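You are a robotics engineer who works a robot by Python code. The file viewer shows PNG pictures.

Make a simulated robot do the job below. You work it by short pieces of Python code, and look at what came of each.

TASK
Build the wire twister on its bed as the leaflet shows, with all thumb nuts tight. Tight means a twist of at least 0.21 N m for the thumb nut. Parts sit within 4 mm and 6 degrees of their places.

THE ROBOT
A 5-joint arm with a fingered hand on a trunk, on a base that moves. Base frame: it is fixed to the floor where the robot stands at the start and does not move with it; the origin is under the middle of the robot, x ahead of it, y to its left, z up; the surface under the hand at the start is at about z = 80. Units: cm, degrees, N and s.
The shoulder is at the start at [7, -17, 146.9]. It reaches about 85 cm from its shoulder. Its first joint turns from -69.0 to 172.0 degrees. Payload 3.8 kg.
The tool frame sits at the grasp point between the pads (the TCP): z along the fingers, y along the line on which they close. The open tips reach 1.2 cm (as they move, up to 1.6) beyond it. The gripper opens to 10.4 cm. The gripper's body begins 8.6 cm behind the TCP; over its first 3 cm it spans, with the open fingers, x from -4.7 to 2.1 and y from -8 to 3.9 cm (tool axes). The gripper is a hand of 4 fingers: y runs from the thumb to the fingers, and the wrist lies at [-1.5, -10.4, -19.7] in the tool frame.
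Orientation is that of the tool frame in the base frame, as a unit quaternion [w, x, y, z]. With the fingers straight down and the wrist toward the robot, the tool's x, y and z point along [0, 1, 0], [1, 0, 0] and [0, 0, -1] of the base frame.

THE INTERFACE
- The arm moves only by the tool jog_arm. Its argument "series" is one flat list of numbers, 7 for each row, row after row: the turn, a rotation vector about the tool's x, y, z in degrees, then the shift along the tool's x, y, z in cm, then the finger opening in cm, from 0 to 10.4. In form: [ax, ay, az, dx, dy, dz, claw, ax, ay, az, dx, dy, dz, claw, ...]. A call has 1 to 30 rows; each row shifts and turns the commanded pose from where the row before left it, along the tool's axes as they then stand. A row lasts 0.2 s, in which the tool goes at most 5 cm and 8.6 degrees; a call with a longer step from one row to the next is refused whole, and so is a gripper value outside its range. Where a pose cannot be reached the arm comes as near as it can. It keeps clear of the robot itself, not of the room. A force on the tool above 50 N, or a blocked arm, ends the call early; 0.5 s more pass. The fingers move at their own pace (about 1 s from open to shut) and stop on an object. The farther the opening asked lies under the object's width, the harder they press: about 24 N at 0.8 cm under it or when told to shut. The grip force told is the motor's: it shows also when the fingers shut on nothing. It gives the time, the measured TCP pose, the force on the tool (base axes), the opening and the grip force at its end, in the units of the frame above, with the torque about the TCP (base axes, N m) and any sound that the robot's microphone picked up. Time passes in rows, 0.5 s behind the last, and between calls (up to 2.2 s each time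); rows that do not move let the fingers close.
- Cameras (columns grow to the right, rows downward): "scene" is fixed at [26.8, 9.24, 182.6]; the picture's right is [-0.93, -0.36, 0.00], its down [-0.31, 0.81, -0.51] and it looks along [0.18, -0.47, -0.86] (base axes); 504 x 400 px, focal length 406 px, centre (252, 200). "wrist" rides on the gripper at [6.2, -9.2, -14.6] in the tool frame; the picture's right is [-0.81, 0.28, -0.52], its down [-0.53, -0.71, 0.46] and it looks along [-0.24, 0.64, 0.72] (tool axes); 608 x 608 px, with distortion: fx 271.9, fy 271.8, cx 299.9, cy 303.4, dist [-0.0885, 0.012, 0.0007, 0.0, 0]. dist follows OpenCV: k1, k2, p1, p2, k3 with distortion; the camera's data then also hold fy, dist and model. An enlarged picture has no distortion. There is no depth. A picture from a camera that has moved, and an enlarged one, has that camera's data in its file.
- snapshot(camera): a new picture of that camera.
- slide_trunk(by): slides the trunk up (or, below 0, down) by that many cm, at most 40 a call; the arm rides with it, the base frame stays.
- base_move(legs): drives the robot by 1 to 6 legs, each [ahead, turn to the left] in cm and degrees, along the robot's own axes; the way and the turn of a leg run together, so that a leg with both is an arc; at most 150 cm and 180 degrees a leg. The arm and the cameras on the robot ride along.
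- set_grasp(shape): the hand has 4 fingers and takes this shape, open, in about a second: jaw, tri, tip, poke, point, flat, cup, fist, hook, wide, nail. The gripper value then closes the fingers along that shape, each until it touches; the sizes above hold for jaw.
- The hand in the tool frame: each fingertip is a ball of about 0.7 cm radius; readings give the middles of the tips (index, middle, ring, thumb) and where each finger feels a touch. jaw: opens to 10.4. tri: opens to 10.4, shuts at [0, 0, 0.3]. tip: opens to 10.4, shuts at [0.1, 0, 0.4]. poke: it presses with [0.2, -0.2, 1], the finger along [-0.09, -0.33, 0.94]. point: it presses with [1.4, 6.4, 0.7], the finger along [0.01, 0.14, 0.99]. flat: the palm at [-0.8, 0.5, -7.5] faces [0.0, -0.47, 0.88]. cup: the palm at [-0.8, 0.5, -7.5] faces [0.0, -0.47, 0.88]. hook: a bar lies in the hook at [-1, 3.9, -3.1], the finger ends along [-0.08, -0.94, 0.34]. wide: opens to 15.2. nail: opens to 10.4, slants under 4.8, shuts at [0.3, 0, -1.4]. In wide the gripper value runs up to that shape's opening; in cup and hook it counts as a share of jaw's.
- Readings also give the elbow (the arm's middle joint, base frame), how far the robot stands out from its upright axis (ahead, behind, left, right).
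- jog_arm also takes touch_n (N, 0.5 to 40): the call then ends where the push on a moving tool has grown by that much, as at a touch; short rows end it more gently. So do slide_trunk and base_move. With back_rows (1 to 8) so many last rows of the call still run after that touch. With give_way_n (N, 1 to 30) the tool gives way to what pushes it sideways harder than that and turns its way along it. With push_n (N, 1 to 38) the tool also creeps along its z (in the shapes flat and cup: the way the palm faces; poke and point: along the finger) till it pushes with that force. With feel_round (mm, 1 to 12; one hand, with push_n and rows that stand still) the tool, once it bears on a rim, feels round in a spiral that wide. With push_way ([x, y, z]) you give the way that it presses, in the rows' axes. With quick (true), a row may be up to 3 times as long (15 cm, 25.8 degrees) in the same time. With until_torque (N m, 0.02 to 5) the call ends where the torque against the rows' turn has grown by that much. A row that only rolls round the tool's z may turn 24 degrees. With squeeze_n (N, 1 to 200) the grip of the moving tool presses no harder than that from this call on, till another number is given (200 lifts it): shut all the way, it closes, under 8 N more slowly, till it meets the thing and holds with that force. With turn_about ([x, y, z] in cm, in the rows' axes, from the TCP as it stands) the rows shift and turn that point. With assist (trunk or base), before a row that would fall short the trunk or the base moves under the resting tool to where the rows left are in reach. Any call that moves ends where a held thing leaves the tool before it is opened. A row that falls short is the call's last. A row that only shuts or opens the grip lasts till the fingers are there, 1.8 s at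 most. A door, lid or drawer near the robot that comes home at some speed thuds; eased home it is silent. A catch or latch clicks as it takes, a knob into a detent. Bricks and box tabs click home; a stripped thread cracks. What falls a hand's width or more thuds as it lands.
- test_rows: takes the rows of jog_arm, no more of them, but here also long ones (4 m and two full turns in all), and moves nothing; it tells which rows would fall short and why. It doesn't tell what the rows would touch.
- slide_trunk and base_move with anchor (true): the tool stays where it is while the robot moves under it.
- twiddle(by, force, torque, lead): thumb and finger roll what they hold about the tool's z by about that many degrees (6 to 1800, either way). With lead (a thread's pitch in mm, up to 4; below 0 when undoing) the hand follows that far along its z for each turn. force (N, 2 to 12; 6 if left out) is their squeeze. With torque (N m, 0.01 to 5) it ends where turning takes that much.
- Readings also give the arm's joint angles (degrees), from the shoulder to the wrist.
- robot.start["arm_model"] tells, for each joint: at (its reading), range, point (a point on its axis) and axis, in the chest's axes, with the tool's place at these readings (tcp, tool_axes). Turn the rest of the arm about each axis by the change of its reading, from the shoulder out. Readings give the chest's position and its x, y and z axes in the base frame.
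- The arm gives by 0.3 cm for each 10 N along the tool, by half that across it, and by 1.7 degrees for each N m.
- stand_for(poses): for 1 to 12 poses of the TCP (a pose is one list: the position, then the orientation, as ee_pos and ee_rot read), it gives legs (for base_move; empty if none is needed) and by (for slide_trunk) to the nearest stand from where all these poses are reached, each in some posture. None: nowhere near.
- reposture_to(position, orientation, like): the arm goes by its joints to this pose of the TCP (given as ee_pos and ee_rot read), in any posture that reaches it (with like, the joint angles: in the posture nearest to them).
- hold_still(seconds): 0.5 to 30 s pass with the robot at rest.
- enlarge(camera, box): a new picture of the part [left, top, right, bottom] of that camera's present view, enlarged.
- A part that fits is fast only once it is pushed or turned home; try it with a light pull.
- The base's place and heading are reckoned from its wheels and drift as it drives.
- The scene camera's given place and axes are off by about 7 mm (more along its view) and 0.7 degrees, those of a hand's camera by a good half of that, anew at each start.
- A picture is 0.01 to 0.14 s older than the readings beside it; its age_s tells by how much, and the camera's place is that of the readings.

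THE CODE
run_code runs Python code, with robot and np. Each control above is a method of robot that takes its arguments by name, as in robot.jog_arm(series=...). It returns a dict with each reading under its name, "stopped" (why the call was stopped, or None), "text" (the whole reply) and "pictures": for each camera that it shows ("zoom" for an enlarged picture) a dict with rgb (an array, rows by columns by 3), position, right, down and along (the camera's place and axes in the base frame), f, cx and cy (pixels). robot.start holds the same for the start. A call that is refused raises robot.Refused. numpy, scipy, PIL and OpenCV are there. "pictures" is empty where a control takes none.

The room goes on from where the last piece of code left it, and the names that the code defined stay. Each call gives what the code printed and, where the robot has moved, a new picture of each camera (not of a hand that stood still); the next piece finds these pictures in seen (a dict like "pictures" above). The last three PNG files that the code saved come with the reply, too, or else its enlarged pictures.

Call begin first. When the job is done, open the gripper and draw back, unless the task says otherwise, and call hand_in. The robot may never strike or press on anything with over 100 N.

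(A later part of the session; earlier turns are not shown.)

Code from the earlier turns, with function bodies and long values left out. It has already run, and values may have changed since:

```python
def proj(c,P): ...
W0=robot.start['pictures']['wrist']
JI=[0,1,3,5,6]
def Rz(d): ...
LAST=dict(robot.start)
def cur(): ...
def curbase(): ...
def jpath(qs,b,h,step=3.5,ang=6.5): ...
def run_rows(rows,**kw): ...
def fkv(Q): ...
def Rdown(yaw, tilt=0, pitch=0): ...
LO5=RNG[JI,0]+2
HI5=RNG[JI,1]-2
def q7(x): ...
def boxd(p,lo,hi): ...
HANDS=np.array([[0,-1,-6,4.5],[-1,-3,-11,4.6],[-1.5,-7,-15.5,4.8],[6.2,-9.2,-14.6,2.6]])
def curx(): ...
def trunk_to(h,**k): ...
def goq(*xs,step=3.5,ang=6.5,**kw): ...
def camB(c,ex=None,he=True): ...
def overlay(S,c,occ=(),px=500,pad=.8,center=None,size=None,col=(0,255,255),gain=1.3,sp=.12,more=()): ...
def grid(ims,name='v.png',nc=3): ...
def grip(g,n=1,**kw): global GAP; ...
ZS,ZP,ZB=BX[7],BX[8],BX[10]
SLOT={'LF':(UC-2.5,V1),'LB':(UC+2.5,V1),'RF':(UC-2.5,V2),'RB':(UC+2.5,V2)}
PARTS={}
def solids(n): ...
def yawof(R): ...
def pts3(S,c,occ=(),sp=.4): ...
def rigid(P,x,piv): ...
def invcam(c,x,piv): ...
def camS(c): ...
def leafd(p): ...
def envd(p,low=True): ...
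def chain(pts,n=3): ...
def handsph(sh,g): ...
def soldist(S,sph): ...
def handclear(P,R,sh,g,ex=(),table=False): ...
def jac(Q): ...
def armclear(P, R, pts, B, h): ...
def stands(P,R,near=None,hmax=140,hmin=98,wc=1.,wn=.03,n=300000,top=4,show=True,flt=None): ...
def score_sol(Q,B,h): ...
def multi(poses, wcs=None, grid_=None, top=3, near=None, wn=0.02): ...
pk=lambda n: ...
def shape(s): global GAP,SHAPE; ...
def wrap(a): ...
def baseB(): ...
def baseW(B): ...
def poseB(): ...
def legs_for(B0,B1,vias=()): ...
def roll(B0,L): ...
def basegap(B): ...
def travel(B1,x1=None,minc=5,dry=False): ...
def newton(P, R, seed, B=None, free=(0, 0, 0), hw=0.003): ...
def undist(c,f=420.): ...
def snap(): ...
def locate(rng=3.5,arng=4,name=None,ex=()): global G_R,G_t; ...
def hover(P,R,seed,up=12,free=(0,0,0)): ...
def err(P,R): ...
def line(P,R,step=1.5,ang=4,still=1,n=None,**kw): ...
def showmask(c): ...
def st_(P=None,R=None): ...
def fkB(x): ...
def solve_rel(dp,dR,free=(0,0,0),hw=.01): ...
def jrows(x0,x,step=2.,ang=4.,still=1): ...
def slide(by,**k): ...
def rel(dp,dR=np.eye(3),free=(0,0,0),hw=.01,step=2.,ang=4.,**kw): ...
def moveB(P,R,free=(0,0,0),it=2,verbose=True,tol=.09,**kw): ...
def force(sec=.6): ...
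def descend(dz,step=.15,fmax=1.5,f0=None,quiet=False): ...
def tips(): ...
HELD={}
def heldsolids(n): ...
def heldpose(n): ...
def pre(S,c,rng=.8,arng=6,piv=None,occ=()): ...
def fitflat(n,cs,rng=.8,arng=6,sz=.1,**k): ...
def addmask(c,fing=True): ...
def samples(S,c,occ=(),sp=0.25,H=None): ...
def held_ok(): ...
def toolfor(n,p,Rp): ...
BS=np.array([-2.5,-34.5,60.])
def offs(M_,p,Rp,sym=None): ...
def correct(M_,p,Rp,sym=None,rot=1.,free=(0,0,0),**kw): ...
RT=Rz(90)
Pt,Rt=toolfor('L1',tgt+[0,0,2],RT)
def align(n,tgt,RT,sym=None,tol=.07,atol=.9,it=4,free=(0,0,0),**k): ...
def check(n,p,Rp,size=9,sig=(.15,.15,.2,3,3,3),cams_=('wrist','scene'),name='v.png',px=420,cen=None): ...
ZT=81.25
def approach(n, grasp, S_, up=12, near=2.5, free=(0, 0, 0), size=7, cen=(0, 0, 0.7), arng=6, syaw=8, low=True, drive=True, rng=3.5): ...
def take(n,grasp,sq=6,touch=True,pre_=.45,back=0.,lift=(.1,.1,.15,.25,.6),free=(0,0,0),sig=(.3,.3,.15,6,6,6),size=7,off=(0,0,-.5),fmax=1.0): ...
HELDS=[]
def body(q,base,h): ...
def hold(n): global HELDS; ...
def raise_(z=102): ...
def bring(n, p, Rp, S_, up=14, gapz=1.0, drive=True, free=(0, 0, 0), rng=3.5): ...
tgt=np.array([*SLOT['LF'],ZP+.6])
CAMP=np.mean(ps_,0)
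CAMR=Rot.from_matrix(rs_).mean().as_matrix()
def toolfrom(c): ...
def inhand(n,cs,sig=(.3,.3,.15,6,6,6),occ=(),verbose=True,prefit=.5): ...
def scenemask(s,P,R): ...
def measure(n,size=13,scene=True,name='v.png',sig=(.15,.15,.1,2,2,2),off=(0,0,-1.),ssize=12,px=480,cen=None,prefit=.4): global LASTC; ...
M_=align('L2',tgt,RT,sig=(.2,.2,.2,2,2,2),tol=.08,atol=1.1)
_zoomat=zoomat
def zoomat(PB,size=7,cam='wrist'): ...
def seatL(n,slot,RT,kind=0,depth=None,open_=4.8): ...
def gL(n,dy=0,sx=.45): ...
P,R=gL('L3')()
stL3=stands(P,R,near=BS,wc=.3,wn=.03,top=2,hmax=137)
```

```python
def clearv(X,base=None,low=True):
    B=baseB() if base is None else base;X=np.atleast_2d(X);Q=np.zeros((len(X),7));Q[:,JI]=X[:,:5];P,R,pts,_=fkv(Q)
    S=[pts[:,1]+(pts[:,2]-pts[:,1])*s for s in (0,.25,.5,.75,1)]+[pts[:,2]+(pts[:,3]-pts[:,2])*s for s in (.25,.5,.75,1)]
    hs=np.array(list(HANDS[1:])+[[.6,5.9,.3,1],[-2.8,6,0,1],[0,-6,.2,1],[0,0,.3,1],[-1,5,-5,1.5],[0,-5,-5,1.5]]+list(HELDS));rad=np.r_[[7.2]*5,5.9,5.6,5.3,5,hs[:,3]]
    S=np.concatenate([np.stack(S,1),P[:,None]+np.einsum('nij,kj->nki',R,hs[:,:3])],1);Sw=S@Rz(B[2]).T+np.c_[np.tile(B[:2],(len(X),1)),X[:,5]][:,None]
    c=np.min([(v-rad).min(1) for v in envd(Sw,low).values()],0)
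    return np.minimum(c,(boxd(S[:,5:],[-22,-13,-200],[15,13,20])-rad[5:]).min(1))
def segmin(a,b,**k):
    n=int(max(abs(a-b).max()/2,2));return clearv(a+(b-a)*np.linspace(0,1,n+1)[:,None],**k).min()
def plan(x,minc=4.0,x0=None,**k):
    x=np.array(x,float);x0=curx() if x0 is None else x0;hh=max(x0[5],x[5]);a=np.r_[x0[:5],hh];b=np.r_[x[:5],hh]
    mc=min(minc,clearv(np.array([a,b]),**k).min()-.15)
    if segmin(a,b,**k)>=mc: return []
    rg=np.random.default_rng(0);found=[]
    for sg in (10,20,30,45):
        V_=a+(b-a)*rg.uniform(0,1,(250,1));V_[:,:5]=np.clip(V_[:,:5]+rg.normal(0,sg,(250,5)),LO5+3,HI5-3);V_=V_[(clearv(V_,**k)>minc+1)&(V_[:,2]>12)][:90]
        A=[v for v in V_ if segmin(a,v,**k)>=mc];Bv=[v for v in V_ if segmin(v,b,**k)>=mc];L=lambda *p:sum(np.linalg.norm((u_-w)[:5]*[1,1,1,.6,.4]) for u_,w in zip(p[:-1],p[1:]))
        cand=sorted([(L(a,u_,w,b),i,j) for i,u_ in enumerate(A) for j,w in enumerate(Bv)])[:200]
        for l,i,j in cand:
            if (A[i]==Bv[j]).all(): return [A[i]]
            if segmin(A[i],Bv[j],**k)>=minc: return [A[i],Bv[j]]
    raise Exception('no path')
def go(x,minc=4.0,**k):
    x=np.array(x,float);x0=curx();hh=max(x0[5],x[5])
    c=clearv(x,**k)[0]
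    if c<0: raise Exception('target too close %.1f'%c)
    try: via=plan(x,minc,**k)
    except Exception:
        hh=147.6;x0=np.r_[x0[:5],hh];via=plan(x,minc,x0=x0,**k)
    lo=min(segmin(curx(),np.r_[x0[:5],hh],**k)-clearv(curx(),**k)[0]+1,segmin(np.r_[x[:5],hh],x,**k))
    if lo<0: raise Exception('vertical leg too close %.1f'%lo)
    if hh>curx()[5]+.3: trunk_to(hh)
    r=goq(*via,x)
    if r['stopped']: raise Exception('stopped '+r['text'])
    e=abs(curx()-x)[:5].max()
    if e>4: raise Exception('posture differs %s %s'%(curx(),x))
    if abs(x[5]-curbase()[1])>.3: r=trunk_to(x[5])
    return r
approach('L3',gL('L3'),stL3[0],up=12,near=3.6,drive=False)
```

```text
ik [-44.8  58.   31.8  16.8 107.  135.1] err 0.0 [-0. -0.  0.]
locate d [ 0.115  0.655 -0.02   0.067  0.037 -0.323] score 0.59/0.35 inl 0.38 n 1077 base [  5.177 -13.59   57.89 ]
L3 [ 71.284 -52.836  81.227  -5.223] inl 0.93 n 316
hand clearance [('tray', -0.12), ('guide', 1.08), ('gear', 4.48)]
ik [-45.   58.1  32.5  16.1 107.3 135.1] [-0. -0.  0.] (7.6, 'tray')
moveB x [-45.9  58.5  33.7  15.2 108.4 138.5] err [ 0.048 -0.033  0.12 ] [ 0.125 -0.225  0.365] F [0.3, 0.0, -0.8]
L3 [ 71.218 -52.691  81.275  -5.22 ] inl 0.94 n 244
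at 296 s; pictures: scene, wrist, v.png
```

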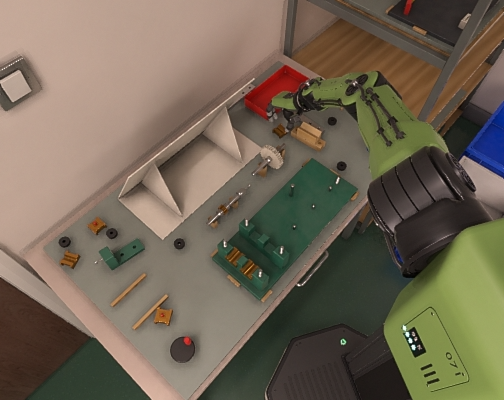

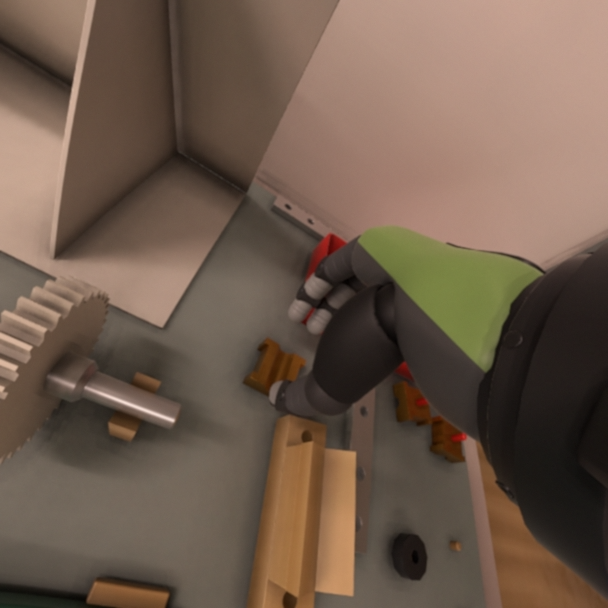

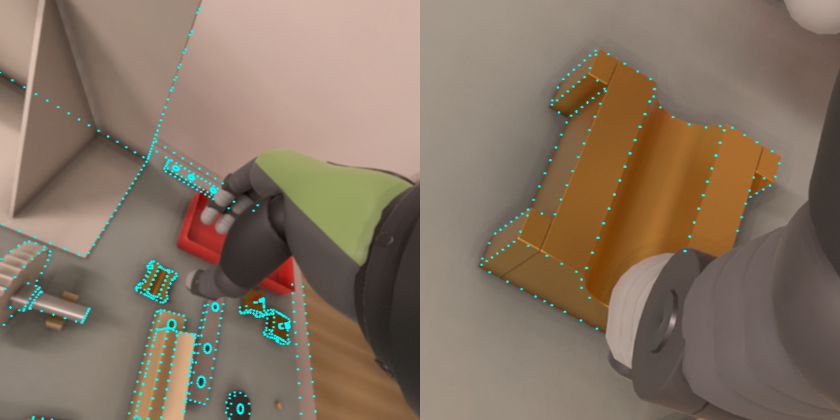

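```python
P,R=gL('L3')();p,_=poseB();rel([P[0]-p[0],P[1]-p[1],0]);d,f=descend(poseB()[0][2]-P[2]-.5,.4,1.3);print(tips())
if f[2]<1.3: take('L3',gL('L3'),sq=5,fmax=1.9)
```

```text
85.69:(-0.0 0.0 0.5) 85.17:(-0.5 0.7 0.2) 84.81:(-0.4 0.4 0.4) 84.34:(-0.1 -0.0 0.0) 83.89:(-0.2 0.7 0.4) 83.64:(0.1 0.5 0.1) 83.25:(-0.7 0.8 0.3) 83.22:(0.1 0.4 0.2)
['fingertips: [[1.0, 2.97, 0.38], [-0.83, 2.98, 0.4], [-2.49, -0.7, -5.61], [-0.01, -3.11, 0.31]]']
82.93:(0.5 -0.1 0.1) 82.79:(-0.1 0.4 0.6) 82.68:(0.3 0.3 0.6) 82.53:(0.3 -0.2 0.2) 82.53:(0.6 -0.3 0.1) 82.50:(0.4 -0.6 3.2)
['fingertips: [[1.0, 2.97, 0.38], [-0.83, 2.98, 0.4], [-2.49, -0.7, -5.61], [-0.01, -3.11, 0.31]]', 'touch: [-, -, -, [0.39, -3.38, 1.12]]']
closed 3.16 4.8 ['fingertips: [[0.94, 2.26, 0.38], [-0.81, 2.34, 0.3], [-2.57, -0.63, -6.39], [-0.06, -2.48, 0.34]]', 'touch: [[1.0, 1.55, 0.45], [-0.88, 1.75, 0.35], -, [0.18, -2.44, 0.81]]'] [-1.26  -0.272  3.96 ]
lifted 3.07 [ 0.324  0.293 -0.41 ] ['fingertips: [[0.94, 2.26, 0.38], [-0.81, 2.34, 0.3], [-2.47, -0.5, -6.42], [-0.03, -2.42, 0.27]]', 'touch: [[0.87, 1.67, 0.46], [-1.22, 1.76, 0.6], -, [-0.01, -1.75, 0.41]]']
inhand [-0.19 -0.26  1.31] d [ 0.18 -0.29  0.09 -2.53 10.81 -0.8 ] inl 0.52 n 207
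tilt [10.408 -3.666  1.187]
at 325 s; pictures: scene, wrist, v.png
```

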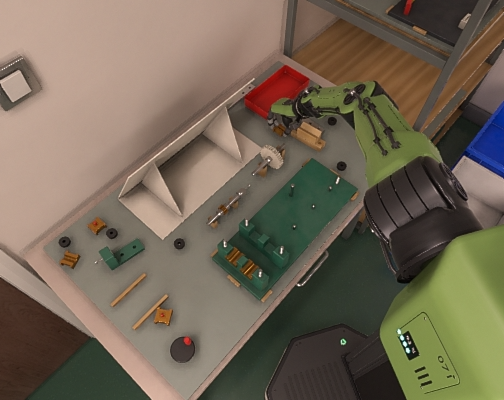

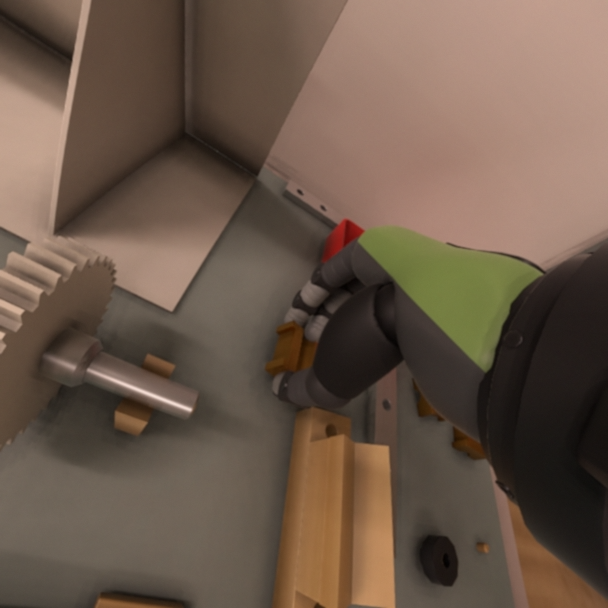

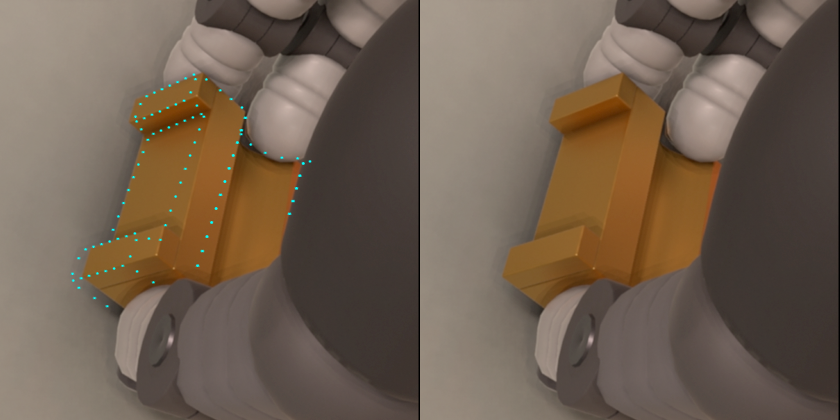

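```python
slide(-.5);slide(-.3);slide(-.2);print(force(),tips());grip(4.6,4);slide(3.2);PARTS['L3']['on']=True
c=zoomat(PARTS['L3']['p']+[0,0,.7],8);fitflat('L3',[c],rng=1.0,arng=10);grid([overlay(solids('L3'),c,px=420,sp=.2)])
P,R=gL('L3',sx=0)();print(handclear(P,R,'tri',4.6,['L3']))
```

```text
[0.328 0.122 0.09 ] ['fingertips: [[0.94, 2.26, 0.38], [-0.92, 2.37, 0.37], [-2.47, -0.5, -6.42], [0.02, -2.47, 0.25]]', 'touch: [[0.89, 1.69, 0.45], [-1.08, 1.79, 0.39], -, [-0.02, -1.92, 0.31]]']
L3 [ 71.203 -52.697  81.304  -2.984] inl 0.93 n 238
[('tray', -0.03), ('guide', 0.65), ('gear', 4.93)]
at 331 s; pictures: scene, wrist, v.png
```

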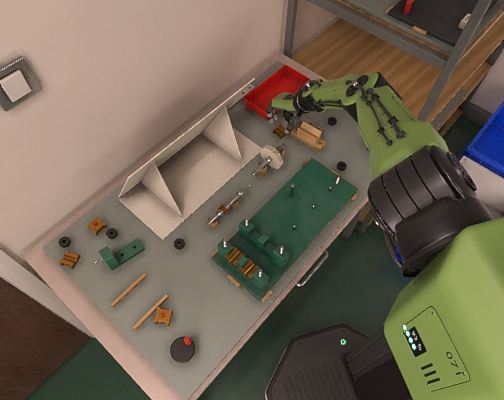

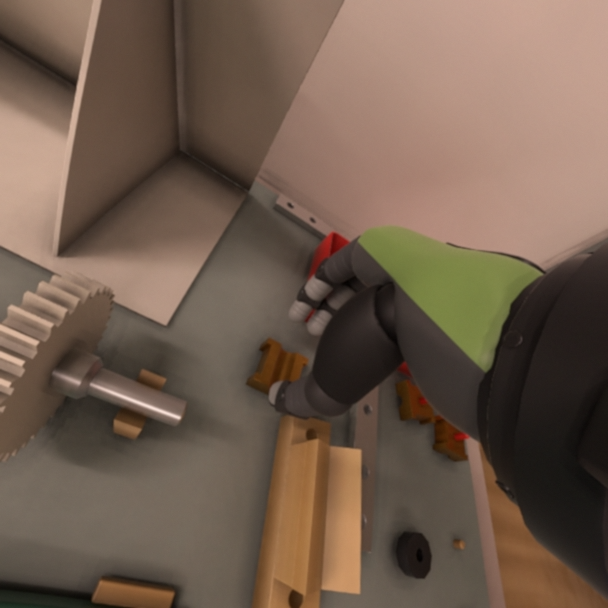

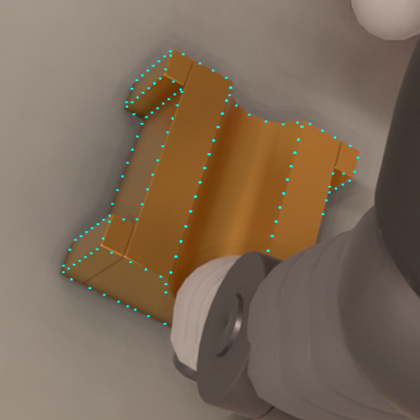

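```python
g=gL('L3',sx=0.0);P,R=g();moveB(P+[0,0,3],R)
c=zoomat(PARTS['L3']['p']+[0,0,.7],7);fitflat('L3',[c],rng=.4,arng=2);P,R=g();p,_=poseB();rel([P[0]-p[0],P[1]-p[1],0])
d,f=descend(poseB()[0][2]-P[2]-.5,.5,1.5);print(tips())
def thumbh(n):
    p,R=HELD[n];return [(R.T@(np.array(t)-p)).round(2) for t in np.array(LAST['fingertips'])[[0,1,3]]]
if f[2]<1.5: take('L3',g,sq=6,fmax=2.4);print(thumbh('L3'))
```

```text
moveB x [-43.3  57.4  29.   20.3 103.9 138.1] err [-0.053  0.087 -0.06 ] [-0.13   0.135 -0.136] F [-0.1, -0.2, -0.6]
L3 [ 71.212 -52.674  81.347  -3.115] inl 0.92 n 253
85.02:(0.0 0.3 0.4) 84.57:(-0.7 0.4 -0.0) 84.07:(-0.1 0.1 -0.0) 83.47:(-0.1 0.2 0.1) 82.90:(0.1 0.1 0.3)
['fingertips: [[0.72, 2.97, 0.4], [-0.85, 3.06, 0.49], [-2.55, -0.74, -5.56], [0.01, -3.13, 0.3]]']
82.76:(-0.5 -0.4 -0.1) 82.78:(-0.4 -0.4 -0.2) 82.78:(-0.2 -0.2 -0.4) 82.53:(-0.2 -0.2 -0.3) 82.50:(-0.3 -0.0 0.9) 82.48:(-0.5 -0.5 2.3) 82.58:(0.1 -0.6 4.9)
['fingertips: [[0.72, 2.97, 0.4], [-0.85, 3.06, 0.49], [-2.55, -0.74, -5.56], [0.04, -3.13, 0.32]]', 'touch: [-, -, -, [0.38, -3.53, 1.18]]']
closed 3.05 6.0 ['fingertips: [[0.79, 1.99, 0.5], [-0.89, 1.99, 0.48], [-2.44, -0.51, -6.5], [-0.06, -2.76, 0.3]]', 'touch: [[0.85, 1.55, 0.38], [-0.94, 1.4, 0.41], -, [0.1, -2.65, 0.85]]'] [-2.265 -0.052  4.87 ]
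lifted 3.02 [-0.188 -0.335 -1.68 ] ['fingertips: [[0.79, 1.99, 0.5], [-0.89, 1.99, 0.48], [-2.61, -0.44, -6.5], [-0.06, -2.76, 0.3]]', 'touch: [[0.79, 1.49, 0.4], [-0.91, 1.5, 0.33], -, [0.01, -2.15, 0.28]]']
inhand [ 0.05 -0.3   1.34] d [ 0.05 -0.3   0.02  0.48  0.87  0.55] inl 0.81 n 242
tilt [ 1.01   0.367 -0.671]
[array([2.24, 0.78, 0.93]), array([ 2.26, -0.9 ,  0.97]), array([-2.51, -0.14,  0.93])]
at 361 s; pictures: scene, wrist, v.png
```

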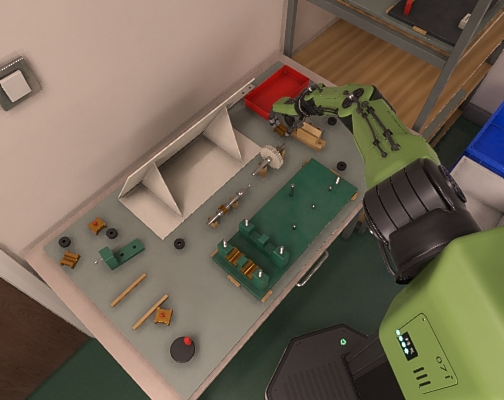

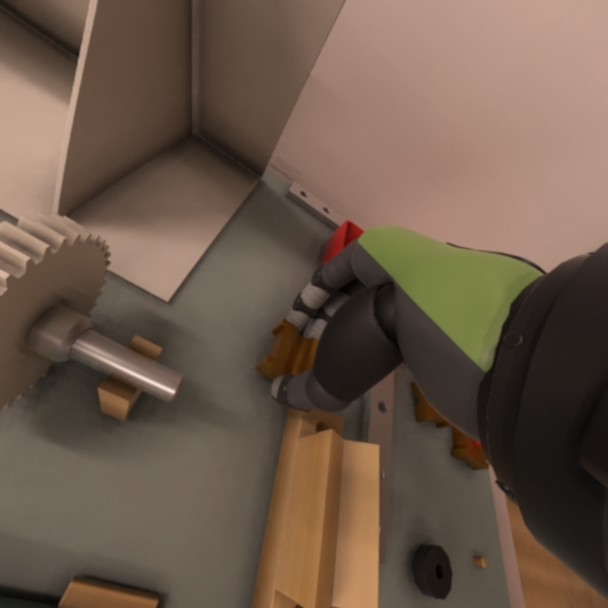

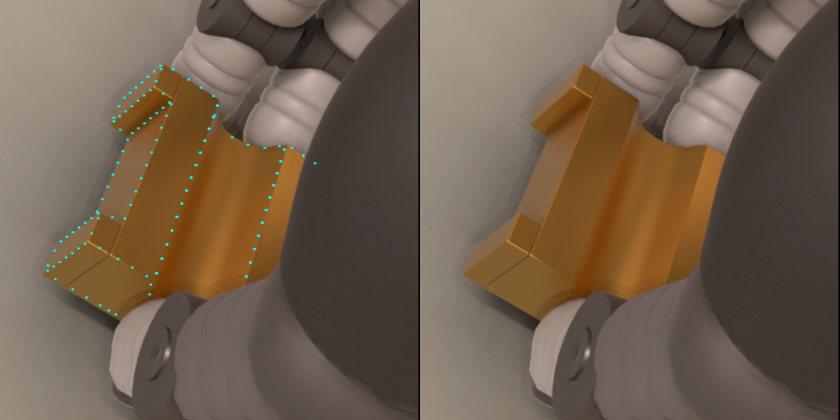

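```python
hold('L3');raise_(100);tgt=np.array([*SLOT['RB'],ZP+.6]);bring('L3',tgt,RT,dict(B=BS,x=np.array([-51,108,106,2,84,126.])),up=11);M_=align('L3',tgt,RT,sig=(.2,.2,.2,2,2,2),tol=.08,atol=1.1);print(thumbh('L3'))
Pt,Rt=toolfor('L3',[*SLOT['RB'],ZS],RT);print(handclear(Pt,Rt,'tri',3.2),handclear(Pt,Rt,'tri',4.5))
```

```text
raised to [ 71.5 -52.8  99.7]
legs [[0.0, 11.9], [-22.3, 0.0], [0.0, -9.7]] carry 1 (13.0, 'leaf') gap 10.8
Traceback (most recent call last):
  File "code65", line 1, in <module>
    hold('L3');raise_(100);tgt=np.array([*SLOT['RB'],ZP+.6]);bring('L3',tgt,RT,dict(B=BS,x=np.array([-51,108,106,2,84,126.])),up=11);M_=align('L3',tgt,RT,sig=(.2,.2,.2,2,2,2),tol=.08,atol=1.1);print(thumbh('L3'))
                                                             ~~~~~^^^^^^^^^^^^^^^^^^^^^^^^^^^^^^^^^^^^^^^^^^^^^^^^^^^^^^^^^^^^^^^^^^
  File "code56", line 26, in bring
    if drive: travel(S_['B'],S_['x']);held_ok()
              ~~~~~~^^^^^^^^^^^^^^^^^
  File "code40", line 49, in travel
    if k: go(np.r_[x[:5],147])
          ~~^^^^^^^^^^^^^^^^^^
  File "code61", line 36, in go
    if e>4: raise Exception('posture differs %s %s'%(curx(),x))
            ^^^^^^^^^^^^^^^^^^^^^^^^^^^^^^^^^^^^^^^^^^^^^^^^^^^
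Exception: posture differs [-53.   102.6   96.6   16.3   88.2  146.85] [-51. 108. 106.   2.  84. 147.]
at 370 s; pictures: scene, wrist
```

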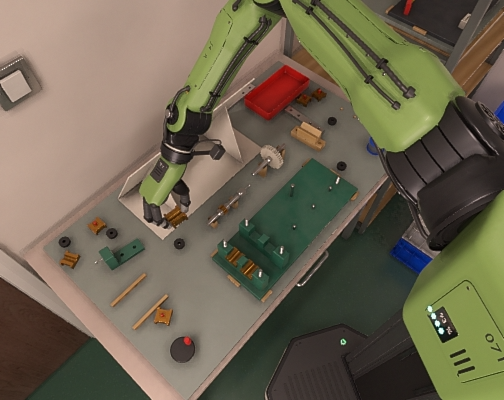

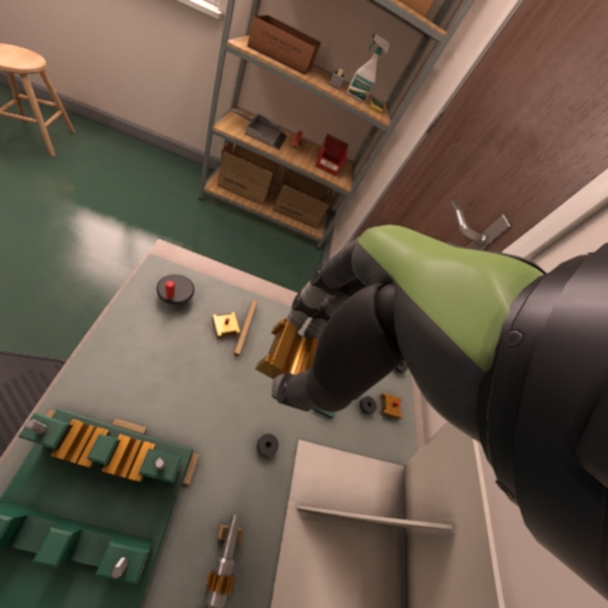

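```python
print([l for l in LAST['text'].split('\n') if 'reach' in l or 'short' in l],tips())
def goq(*xs,step=3.2,ang=6.0,**kw):
    r=LAST
    for x in xs:
        x=np.array(x,float)[:5];a=curx()[:5];n=len(jpath([q7(a),q7(x)],(0,0,0),100,step,ang));nch=int(np.ceil(n/10))
        for k in range(nch):
            y=a+(x-a)*(k+1)/nch;x0=curx();r=run_rows(jrows(x0,np.r_[y,0],step,ang,still=0),**kw)
            if r['stopped']: return r
            e=abs(curx()[:5]-y).max()
            if 'out of reach' in r['text'] or e>3: print('chunk off by %.1f'%e,y.round(0),[l[:150] for l in r['text'].split('\n') if 'out of reach' in l])
            if e>8: raise Exception('arm left the path')
    return r
bring('L3',tgt,RT,dict(B=BS,x=np.array([-51,108,106,2,84,126.])),up=11);M_=align('L3',tgt,RT,sig=(.2,.2,.2,2,2,2),tol=.08,atol=1.1);print(thumbh('L3'))
Pt,Rt=toolfor('L3',[*SLOT['RB'],ZS],RT);print(handclear(Pt,Rt,'tri',3.2),handclear(Pt,Rt,'tri',4.5))
```

```text
["out of reach, approached as far as the arm can: row 26 (row 26: the arm can't take that pose from this posture; short by 2.2 cm and 6.0 degrees)"] ['fingertips: [[0.89, 1.94, 0.4], [-0.89, 1.99, 0.48], [-2.61, -0.44, -6.5], [-0.01, -2.55, 0.33]]', 'touch: [[0.93, 1.53, 0.33], [-0.75, 1.52, 0.42], -, [0.02, -2.17, 0.33]]']
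legs [[0.0, 11.8], [-22.2, 0.0], [0.0, -9.7]] carry 0 (11.0, 'leaf') gap 10.8
base [ -2.492 -34.709  60.202] 
gap 3.0 ['touch: [[0.84, 1.58, 0.36], [-0.87, 1.46, 0.41], -, [0.06, -2.07, 0.45]]']
ik [-49.3 104.6 106.6   2.5  80.5 129.1] err 0.0 [-0.  0. -0.]
gap 3.04 ['touch: [[0.95, 1.49, 0.39], [-0.93, 1.51, 0.26], -, [0.03, -2.04, 0.3]]']
locate d [-0.242 -0.634 -0.058 -0.08  -0.041  0.271] score 0.63/0.37 inl 0.29 n 1368 base [ -2.363 -33.552  59.923]
moveB x [-49.9 102.9 106.5   2.5  78.7 133. ] err [ 0.001  0.058 -0.091] [ 0.026 -0.072  0.258] F [0.8, -0.1, -1.7]
cam [-0.19  0.09  0.07 -0.05 -0.02  0.01] inl 0.72 | inhand [ 0.03 -0.29  1.36] d [-0.02  0.01  0.02 -0.87 -1.41 -0.09] inl 0.78 n 431
   part at [ 51.256 -17.498  90.374] need dp [-0.172  0.006 -0.606] drot [-0.911  1.31   0.237]
cam [-0.11 -0.04  0.07 -0.04 -0.03  0.  ] inl 0.75 | inhand [ 0.02 -0.27  1.37] d [-0.02  0.02  0.01 -0.07 -0.09 -0.07] inl 0.75 n 436
   part at [ 51.103 -17.555  89.714] need dp [-0.02   0.062  0.054] drot [-0.04   0.177 -0.33 ]
[array([2.23, 0.86, 1.07]), array([ 2.3 , -0.87,  1.09]), array([-2.4 , -0.07,  0.99])]
[('bed', -0.34), ('L1', 1.54), ('L2', 2.45)] [('bed', -0.34), ('L1', 0.95), ('L2', 2.04)]
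at 382 s; pictures: scene, wrist, v.png
```

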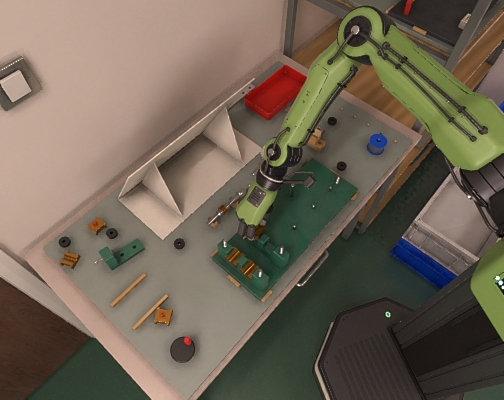

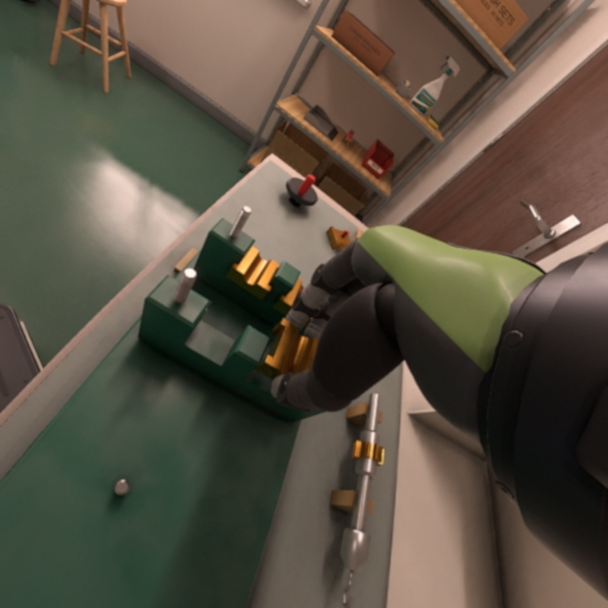

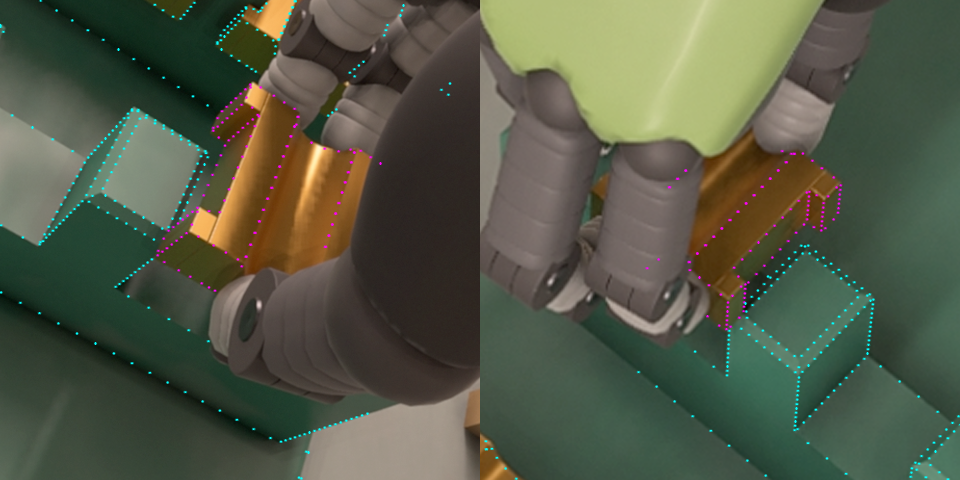

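```python
ok=seatL('L3','RB',RT,open_=4.6);print(tips())
```

```text
91.04:(0.4 -0.3 0.5) 90.67:(0.3 -0.3 0.2) 90.55:(-0.1 -0.1 -0.1) 90.34:(0.1 -0.3 0.1) 90.15:(-0.1 -0.1 -0.2) 90.02:(-0.1 0.5 -0.4) 89.76:(-0.1 -0.3 0.1) 89.59:(0.2 -0.4 -0.2) 89.38:(-0.3 -0.0 0.0) 89.09:(0.3 -0.5 -0.3) 89.00:(-0.1 0.7 0.3) 88.88:(-0.4 1.0 0.6) 88.55:(0.1 -0.4 -0.0) 88.45:(-1.1 0.4 4.2)
cam [-0.1  -0.01  0.05 -0.05 -0.01  0.02] inl 0.82 | inhand [ 0.02 -0.24  1.38] d [ 0.01  0.03  0.01 -0.33 -0.24  0.49] inl 0.72 n 293
   part at [ 51.069 -17.432  87.009] need dp [ 0.014 -0.06  -0.901] drot [-0.356  0.899  0.191]
NOT SEATED
['fingertips: [[0.86, 1.97, 0.42], [-0.92, 1.97, 0.35], [-2.57, -0.41, -6.67], [0.03, -2.61, 0.33]]', 'touch: [[0.97, 1.44, 0.35], [-0.9, 1.49, 0.43], [-3.07, -0.13, -3.89], [-0.08, -2.06, 0.37]]']
at 400 s; pictures: scene, wrist, v.png
```

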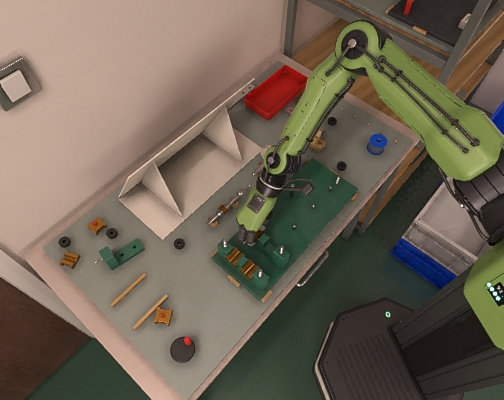

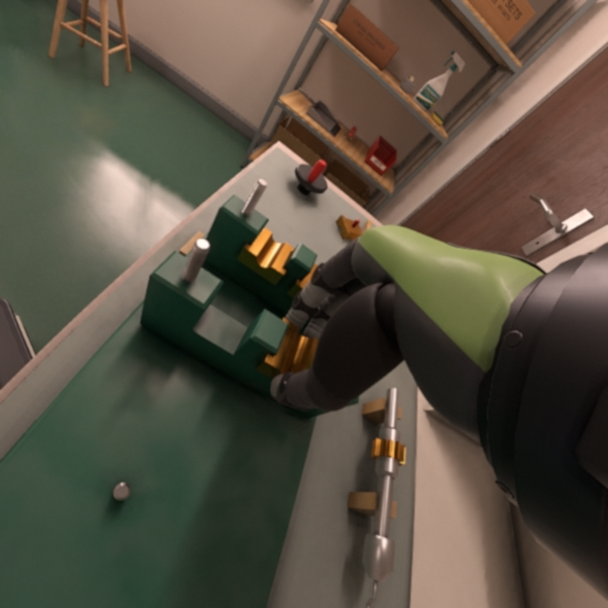

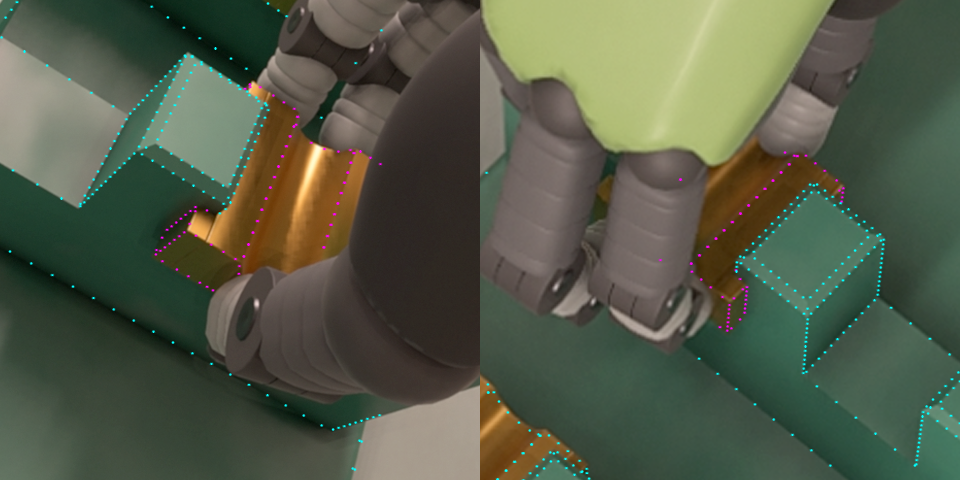

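```python
slide(.1);grip(0,4,squeeze_n=1.2);print(tips());grip(4.6,4,squeeze_n=6);print(tips(),[l for l in LAST['text'].split('\n') if 'ound' in l]);hold(None);slide(9);check('L3',[*SLOT['RB'],ZS+.05],RT)
g=gL('L4',sx=0);P,R=g();print(handclear(P,R,'tri',4.6,['L4']));stL4=stands(P,R,near=BS,wc=.3,wn=.03,top=4,hmax=137)
```

```text
['fingertips: [[0.83, 1.89, 0.42], [-0.92, 1.97, 0.35], [-2.45, -0.57, -6.08], [0.03, -2.39, 0.24]]', 'touch: [[0.88, 1.44, 0.8], -, [-3.11, -0.18, -3.6], -]']
['fingertips: [[0.9, 2.94, 0.4], [-0.91, 2.97, 0.41], [-2.52, -0.71, -5.47], [0.03, -3.18, 0.33]]', 'touch: [-, -, [-3.23, -0.35, -3.55], -]'] []
L3 off its place by [ 0.01  0.    0.04 -0.58  0.29  0.08] inl 0.86 n 518
[('N5', 0.9), ('tail', 3.38), ('wall', 6.2)]
  B [21. 50. 53.] x [-44.  61.  44.  26.  83. 136.] cl 7.1 dh 1.2 dr 0.6 dq 4.0 sc 4.6
  B [ 8. 22. 85.] x [-46.  59.  33.  17. 107. 134.] cl 7.1 dh 1.5 dr 0.7 dq 5.0 sc 5.0
  B [34. 57. -1.] x [-43. 123.  99.   9. 105. 110.] cl 7.1 dh 1.4 dr 0.4 dq 4.5 sc 5.5
  B [37. 67. 40.] x [-45.  56.  33.  45.  68. 136.] cl 7.1 dh 1.2 dr 0.6 dq 3.9 sc 5.9
at 407 s; pictures: scene, wrist, v.png
```

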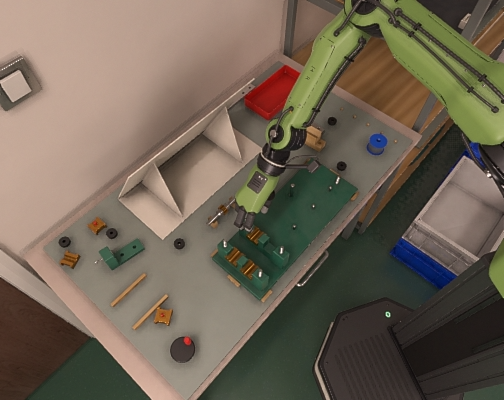

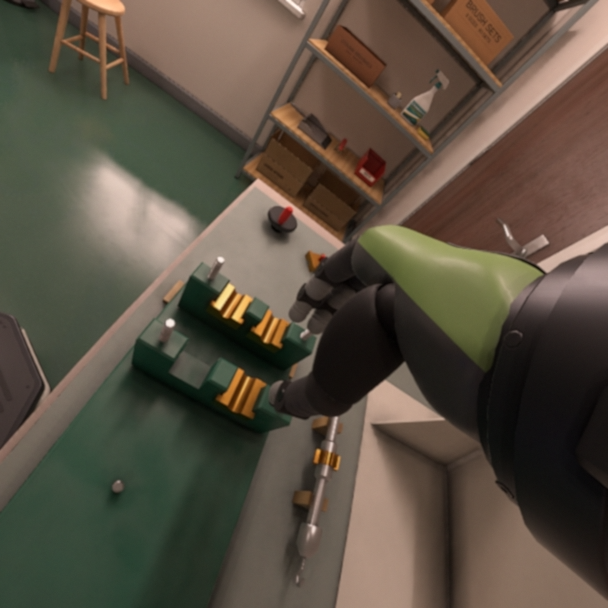

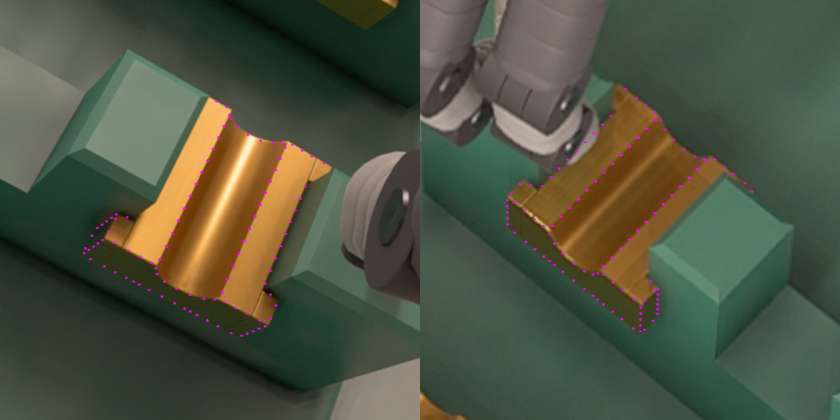

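```python
approach('L4',g,stL4[1],up=13,near=3.0)
```

```text
legs [[0.0, 19.9], [56.5, 0.0], [0.0, 5.4]] carry 0 (14.5, 'head') gap 2.0
base [ 7.794 23.005 85.134] 
ik [-44.8  58.5  30.5  19.2 105.9 134.5] err 0.0 [ 0.  0. -0.]
locate d [ 0.244  0.579  0.018 -0.028  0.02  -0.203] score 0.63/0.37 inl 0.44 n 585 base [ 7.563 22.097 85.345]
L4 [84.577 18.494 81.166 24.235] inl 0.90 n 316
hand clearance [('N5', 0.87), ('tail', 3.28), ('wall', 6.29)]
ik [-45.3  59.   31.7  18.3 106.5 134.3] [-0. -0.  0.] (7.7, 'bench')
moveB x [-45.1  58.9  31.4  18.6 106.1 137.4] err [ 0.159 -0.003  0.09 ] [ 0.061 -0.034 -0.123] F [-0.7, -0.8, 0.3]
L4 [84.524 18.634 81.236 24.15 ] inl 0.95 n 258
at 426 s; pictures: scene, wrist, v.png
```

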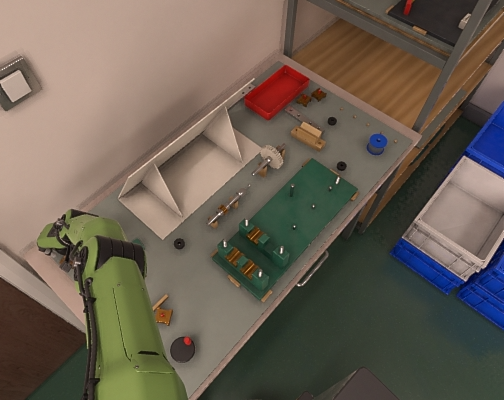

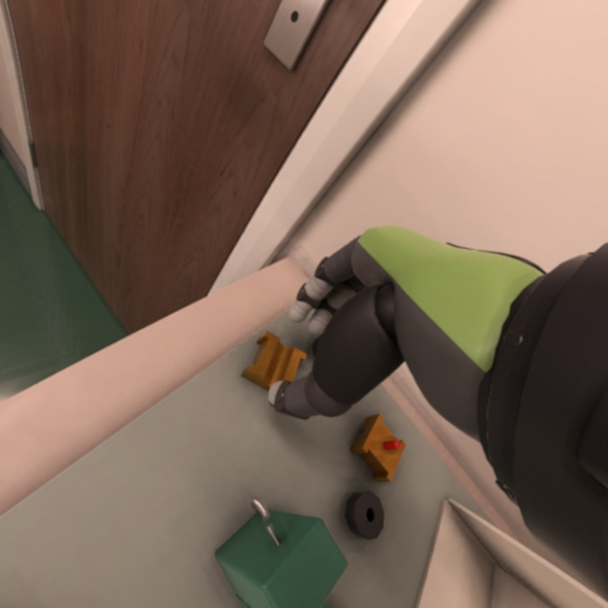

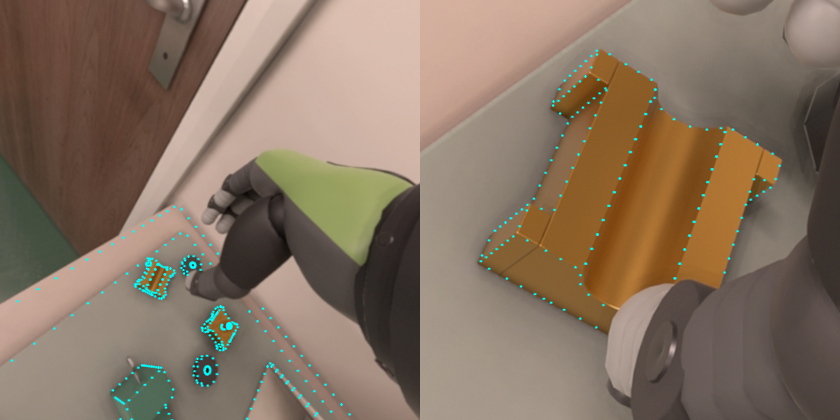

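```python
P,R=g();p,_=poseB();rel([P[0]-p[0],P[1]-p[1],0]);d,f=descend(poseB()[0][2]-P[2]-.5,.6,1.5)
if f[2]<1.5: take('L4',g,sq=6,fmax=2.4);print(thumbh('L4'))
```

```text
84.98:(0.3 -0.1 -0.2) 84.20:(-0.1 0.4 -0.3) 83.69:(0.3 -0.3 -0.7) 83.16:(0.0 -0.1 -0.3) 82.90:(0.2 -0.0 -0.9)
83.05:(-0.3 0.2 0.4) 82.79:(-0.3 0.4 0.3) 82.78:(-0.2 -0.1 0.1) 82.64:(-0.1 -0.1 0.5) 82.55:(-0.3 0.3 0.1) 82.51:(0.2 0.1 0.6) 82.43:(-0.6 -0.2 2.4)
['fingertips: [[0.9, 2.94, 0.4], [-0.91, 2.97, 0.41], [-2.52, -0.71, -5.47], [-0.01, -3.16, 0.37]]', 'touch: [-, -, -, [0.43, -3.55, 1.21]]']
closed 3.2 5.6 ['fingertips: [[0.87, 2.11, 0.33], [-0.91, 2.24, 0.36], [-2.4, -0.48, -6.5], [0.0, -2.58, 0.27]]', 'touch: [[0.96, 1.68, 0.41], [-0.9, 1.65, 0.24], -, [0.21, -2.27, 0.65]]'] [-1.437 -0.18   2.79 ]
lifted 3.2 [ 0.057  0.26  -0.75 ] ['fingertips: [[0.87, 2.16, 0.48], [-0.91, 2.24, 0.36], [-2.47, -0.41, -6.64], [0.07, -2.52, 0.31]]', 'touch: [[0.92, 1.63, 0.42], [-0.9, 1.62, 0.42], -, [0.09, -2.05, 0.3]]']
inhand [ 0.01 -0.24  1.16] d [-0.07 -0.18 -0.08  0.48 -0.07 -0.31] inl 0.91 n 235
tilt [-0.163  0.359  0.305]
[array([2.38, 0.86, 0.76]), array([ 2.45, -0.92,  0.88]), array([-2.31,  0.06,  0.77])]
at 452 s; pictures: scene, wrist, v.png
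```

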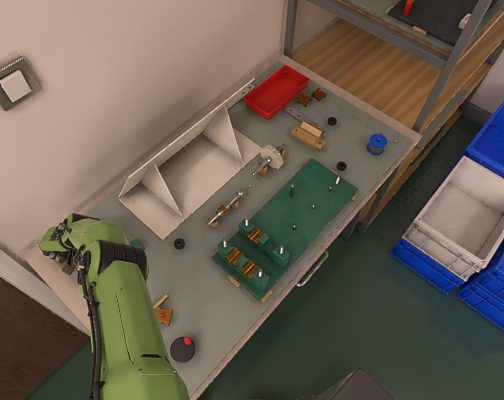

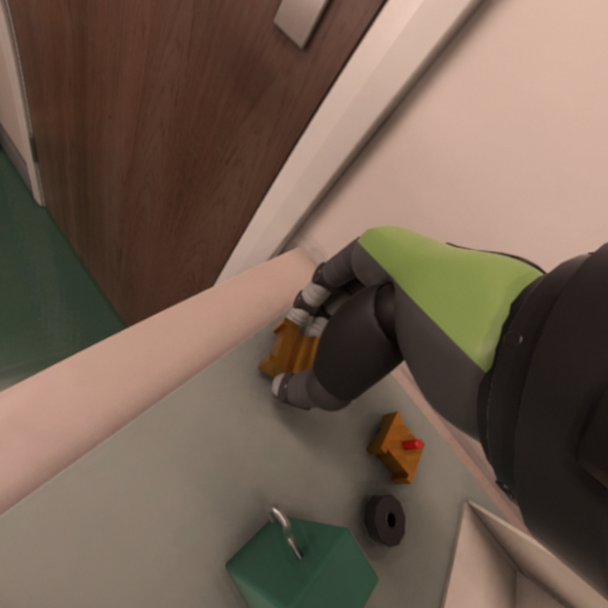

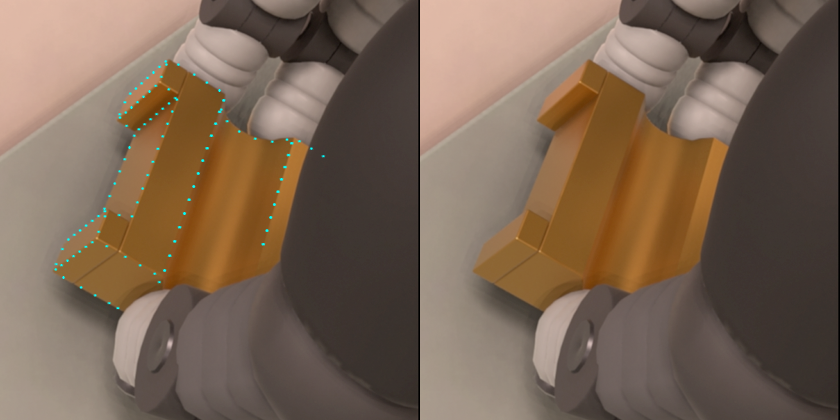

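```python
_envd=envd
def envd(p,low=True):
    d=_envd(p,low);d['doorhandle']=boxd(p,[88,32,92],[99,60,115]);return d
hold('L4');raise_(100);tgt=np.array([*SLOT['RF'],ZP+.6]);bring('L4',tgt,RT,dict(B=BS,x=np.array([-52,106,116,-8,82,126.])),up=11);M_=align('L4',tgt,RT,sig=(.2,.2,.2,2,2,2),tol=.08,atol=1.1);print(thumbh('L4'))
if np.linalg.norm((tgt-M_[0])[:2])<.12 and inhand.inl>.6: ok=seatL('L4','RF',RT,open_=4.6);print(tips())
```

```text
raised to [84.7 18.5 99.9]
legs [[0.0, -5.4], [-57.4, 0.0], [0.0, -19.9]] carry 1 (13.7, 'head') gap 2.2
base [ -2.652 -35.246  60.301] 
gap 3.17 ['touch: [[0.91, 1.58, 0.33], [-0.83, 1.68, 0.41], -, [0.06, -2.05, 0.33]]']
ik [-49.9 104.7 116.   -7.   81.6 129.1] err 0.0 [-0.  0. -0.]
gap 3.17 ['touch: [[0.96, 1.63, 0.31], [-0.74, 1.66, 0.47], -, [-0.02, -1.96, 0.29]]']
locate d [-0.182 -0.616 -0.013 -0.027 -0.002  0.236] score 0.63/0.37 inl 0.32 n 1256 base [ -2.568 -34.474  60.085]
moveB x [-50.4 103.5 115.9  -6.9  80.  132.6] err [ 0.04  -0.112 -0.167] [ 0.06  -0.011 -0.174] F [-0.6, -0.6, -1.8]
cam [-0.11  0.14  0.06 -0.07 -0.03 -0.02] inl 0.76 | inhand [-0.01 -0.18  1.28] d [-0.02  0.06  0.13 -0.2   0.5   0.17] inl 0.81 n 425
   part at [ 46.167 -17.557  90.233] need dp [-0.084  0.064 -0.465] drot [-0.208 -0.543 -0.039]
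cam [-0.09  0.31  0.08 -0.07 -0.04 -0.01] inl 0.72 | inhand [-0.01 -0.18  1.29] d [ 0.    0.    0.01 -0.14  0.14  0.04] inl 0.81 n 426
   part at [ 46.169 -17.564  89.637] need dp [-0.085  0.072  0.13 ] drot [-0.338 -0.7    0.004]
cam [-0.13  0.15  0.08 -0.05 -0.05 -0.04] inl 0.75 | inhand [ 0.04 -0.15  1.35] d [ 0.05  0.03  0.06 -0.16 -1.69  1.82] inl 0.78 n 429
   part at [ 46.026 -17.435  89.798] need dp [ 0.058 -0.057 -0.031] drot [-0.026  1.488  1.842]
cam [-0.09  0.14  0.09 -0.02 -0.04 -0.04] inl 0.74 | inhand [-0.03 -0.19  1.34] d [-0.07 -0.04 -0.02 -0.16 -0.49 -1.28] inl 0.80 n 426
   part at [ 46.078 -17.559  89.762] need dp [0.006 0.067 0.006] drot [-0.307  0.854 -1.414]
[array([2.32, 1.04, 1.  ]), array([ 2.31, -0.83,  1.06]), array([-2.51, -0.02,  0.92])]
90.83:(-0.1 -0.4 0.1) 90.77:(0.1 -0.0 0.0) 90.59:(-0.2 -0.3 0.4) 90.26:(0.2 0.0 0.3) 90.29:(-0.6 0.7 0.2) 89.93:(0.2 -0.4 -0.8) 89.87:(0.0 1.0 0.2) 89.55:(-0.3 -0.3 0.2) 89.51:(-0.3 0.5 0.2) 89.21:(-0.9 0.5 0.1) 88.97:(-0.3 0.1 -0.1) 88.73:(-0.2 0.7 0.3) 88.57:(-0.3 -0.0 -0.2) 88.38:(-0.4 0.4 -0.2) 88.17:(-0.5 1.0 0.0) 88.05:(-0.6 0.6 0.7) 87.84:(0.2 1.0 0.2) 87.73:(0.4 -0.5 1.4) 87.51:(-0.0 -0.8 4.9)
cam [-0.15  0.2   0.09 -0.    0.04 -0.05] inl 0.71 | inhand [-0.01 -0.18  1.26] d [ 0.03  0.01 -0.07  0.16  0.57  0.21] inl 0.73 n 263
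   part at [ 46.078 -17.473  86.151] need dp [ 0.005 -0.019 -0.043] drot [-0.11   0.359 -1.229]
L4 off its place by [-0.01  0.01  0.03 -0.53  0.34  1.31] inl 0.83 n 520
['fingertips: [[0.96, 3.0, 0.34], [-0.84, 2.96, 0.37], [-2.45, -0.69, -5.58], [0.1, -3.06, 0.33]]']
at 504 s; pictures: scene, wrist, v.png
```

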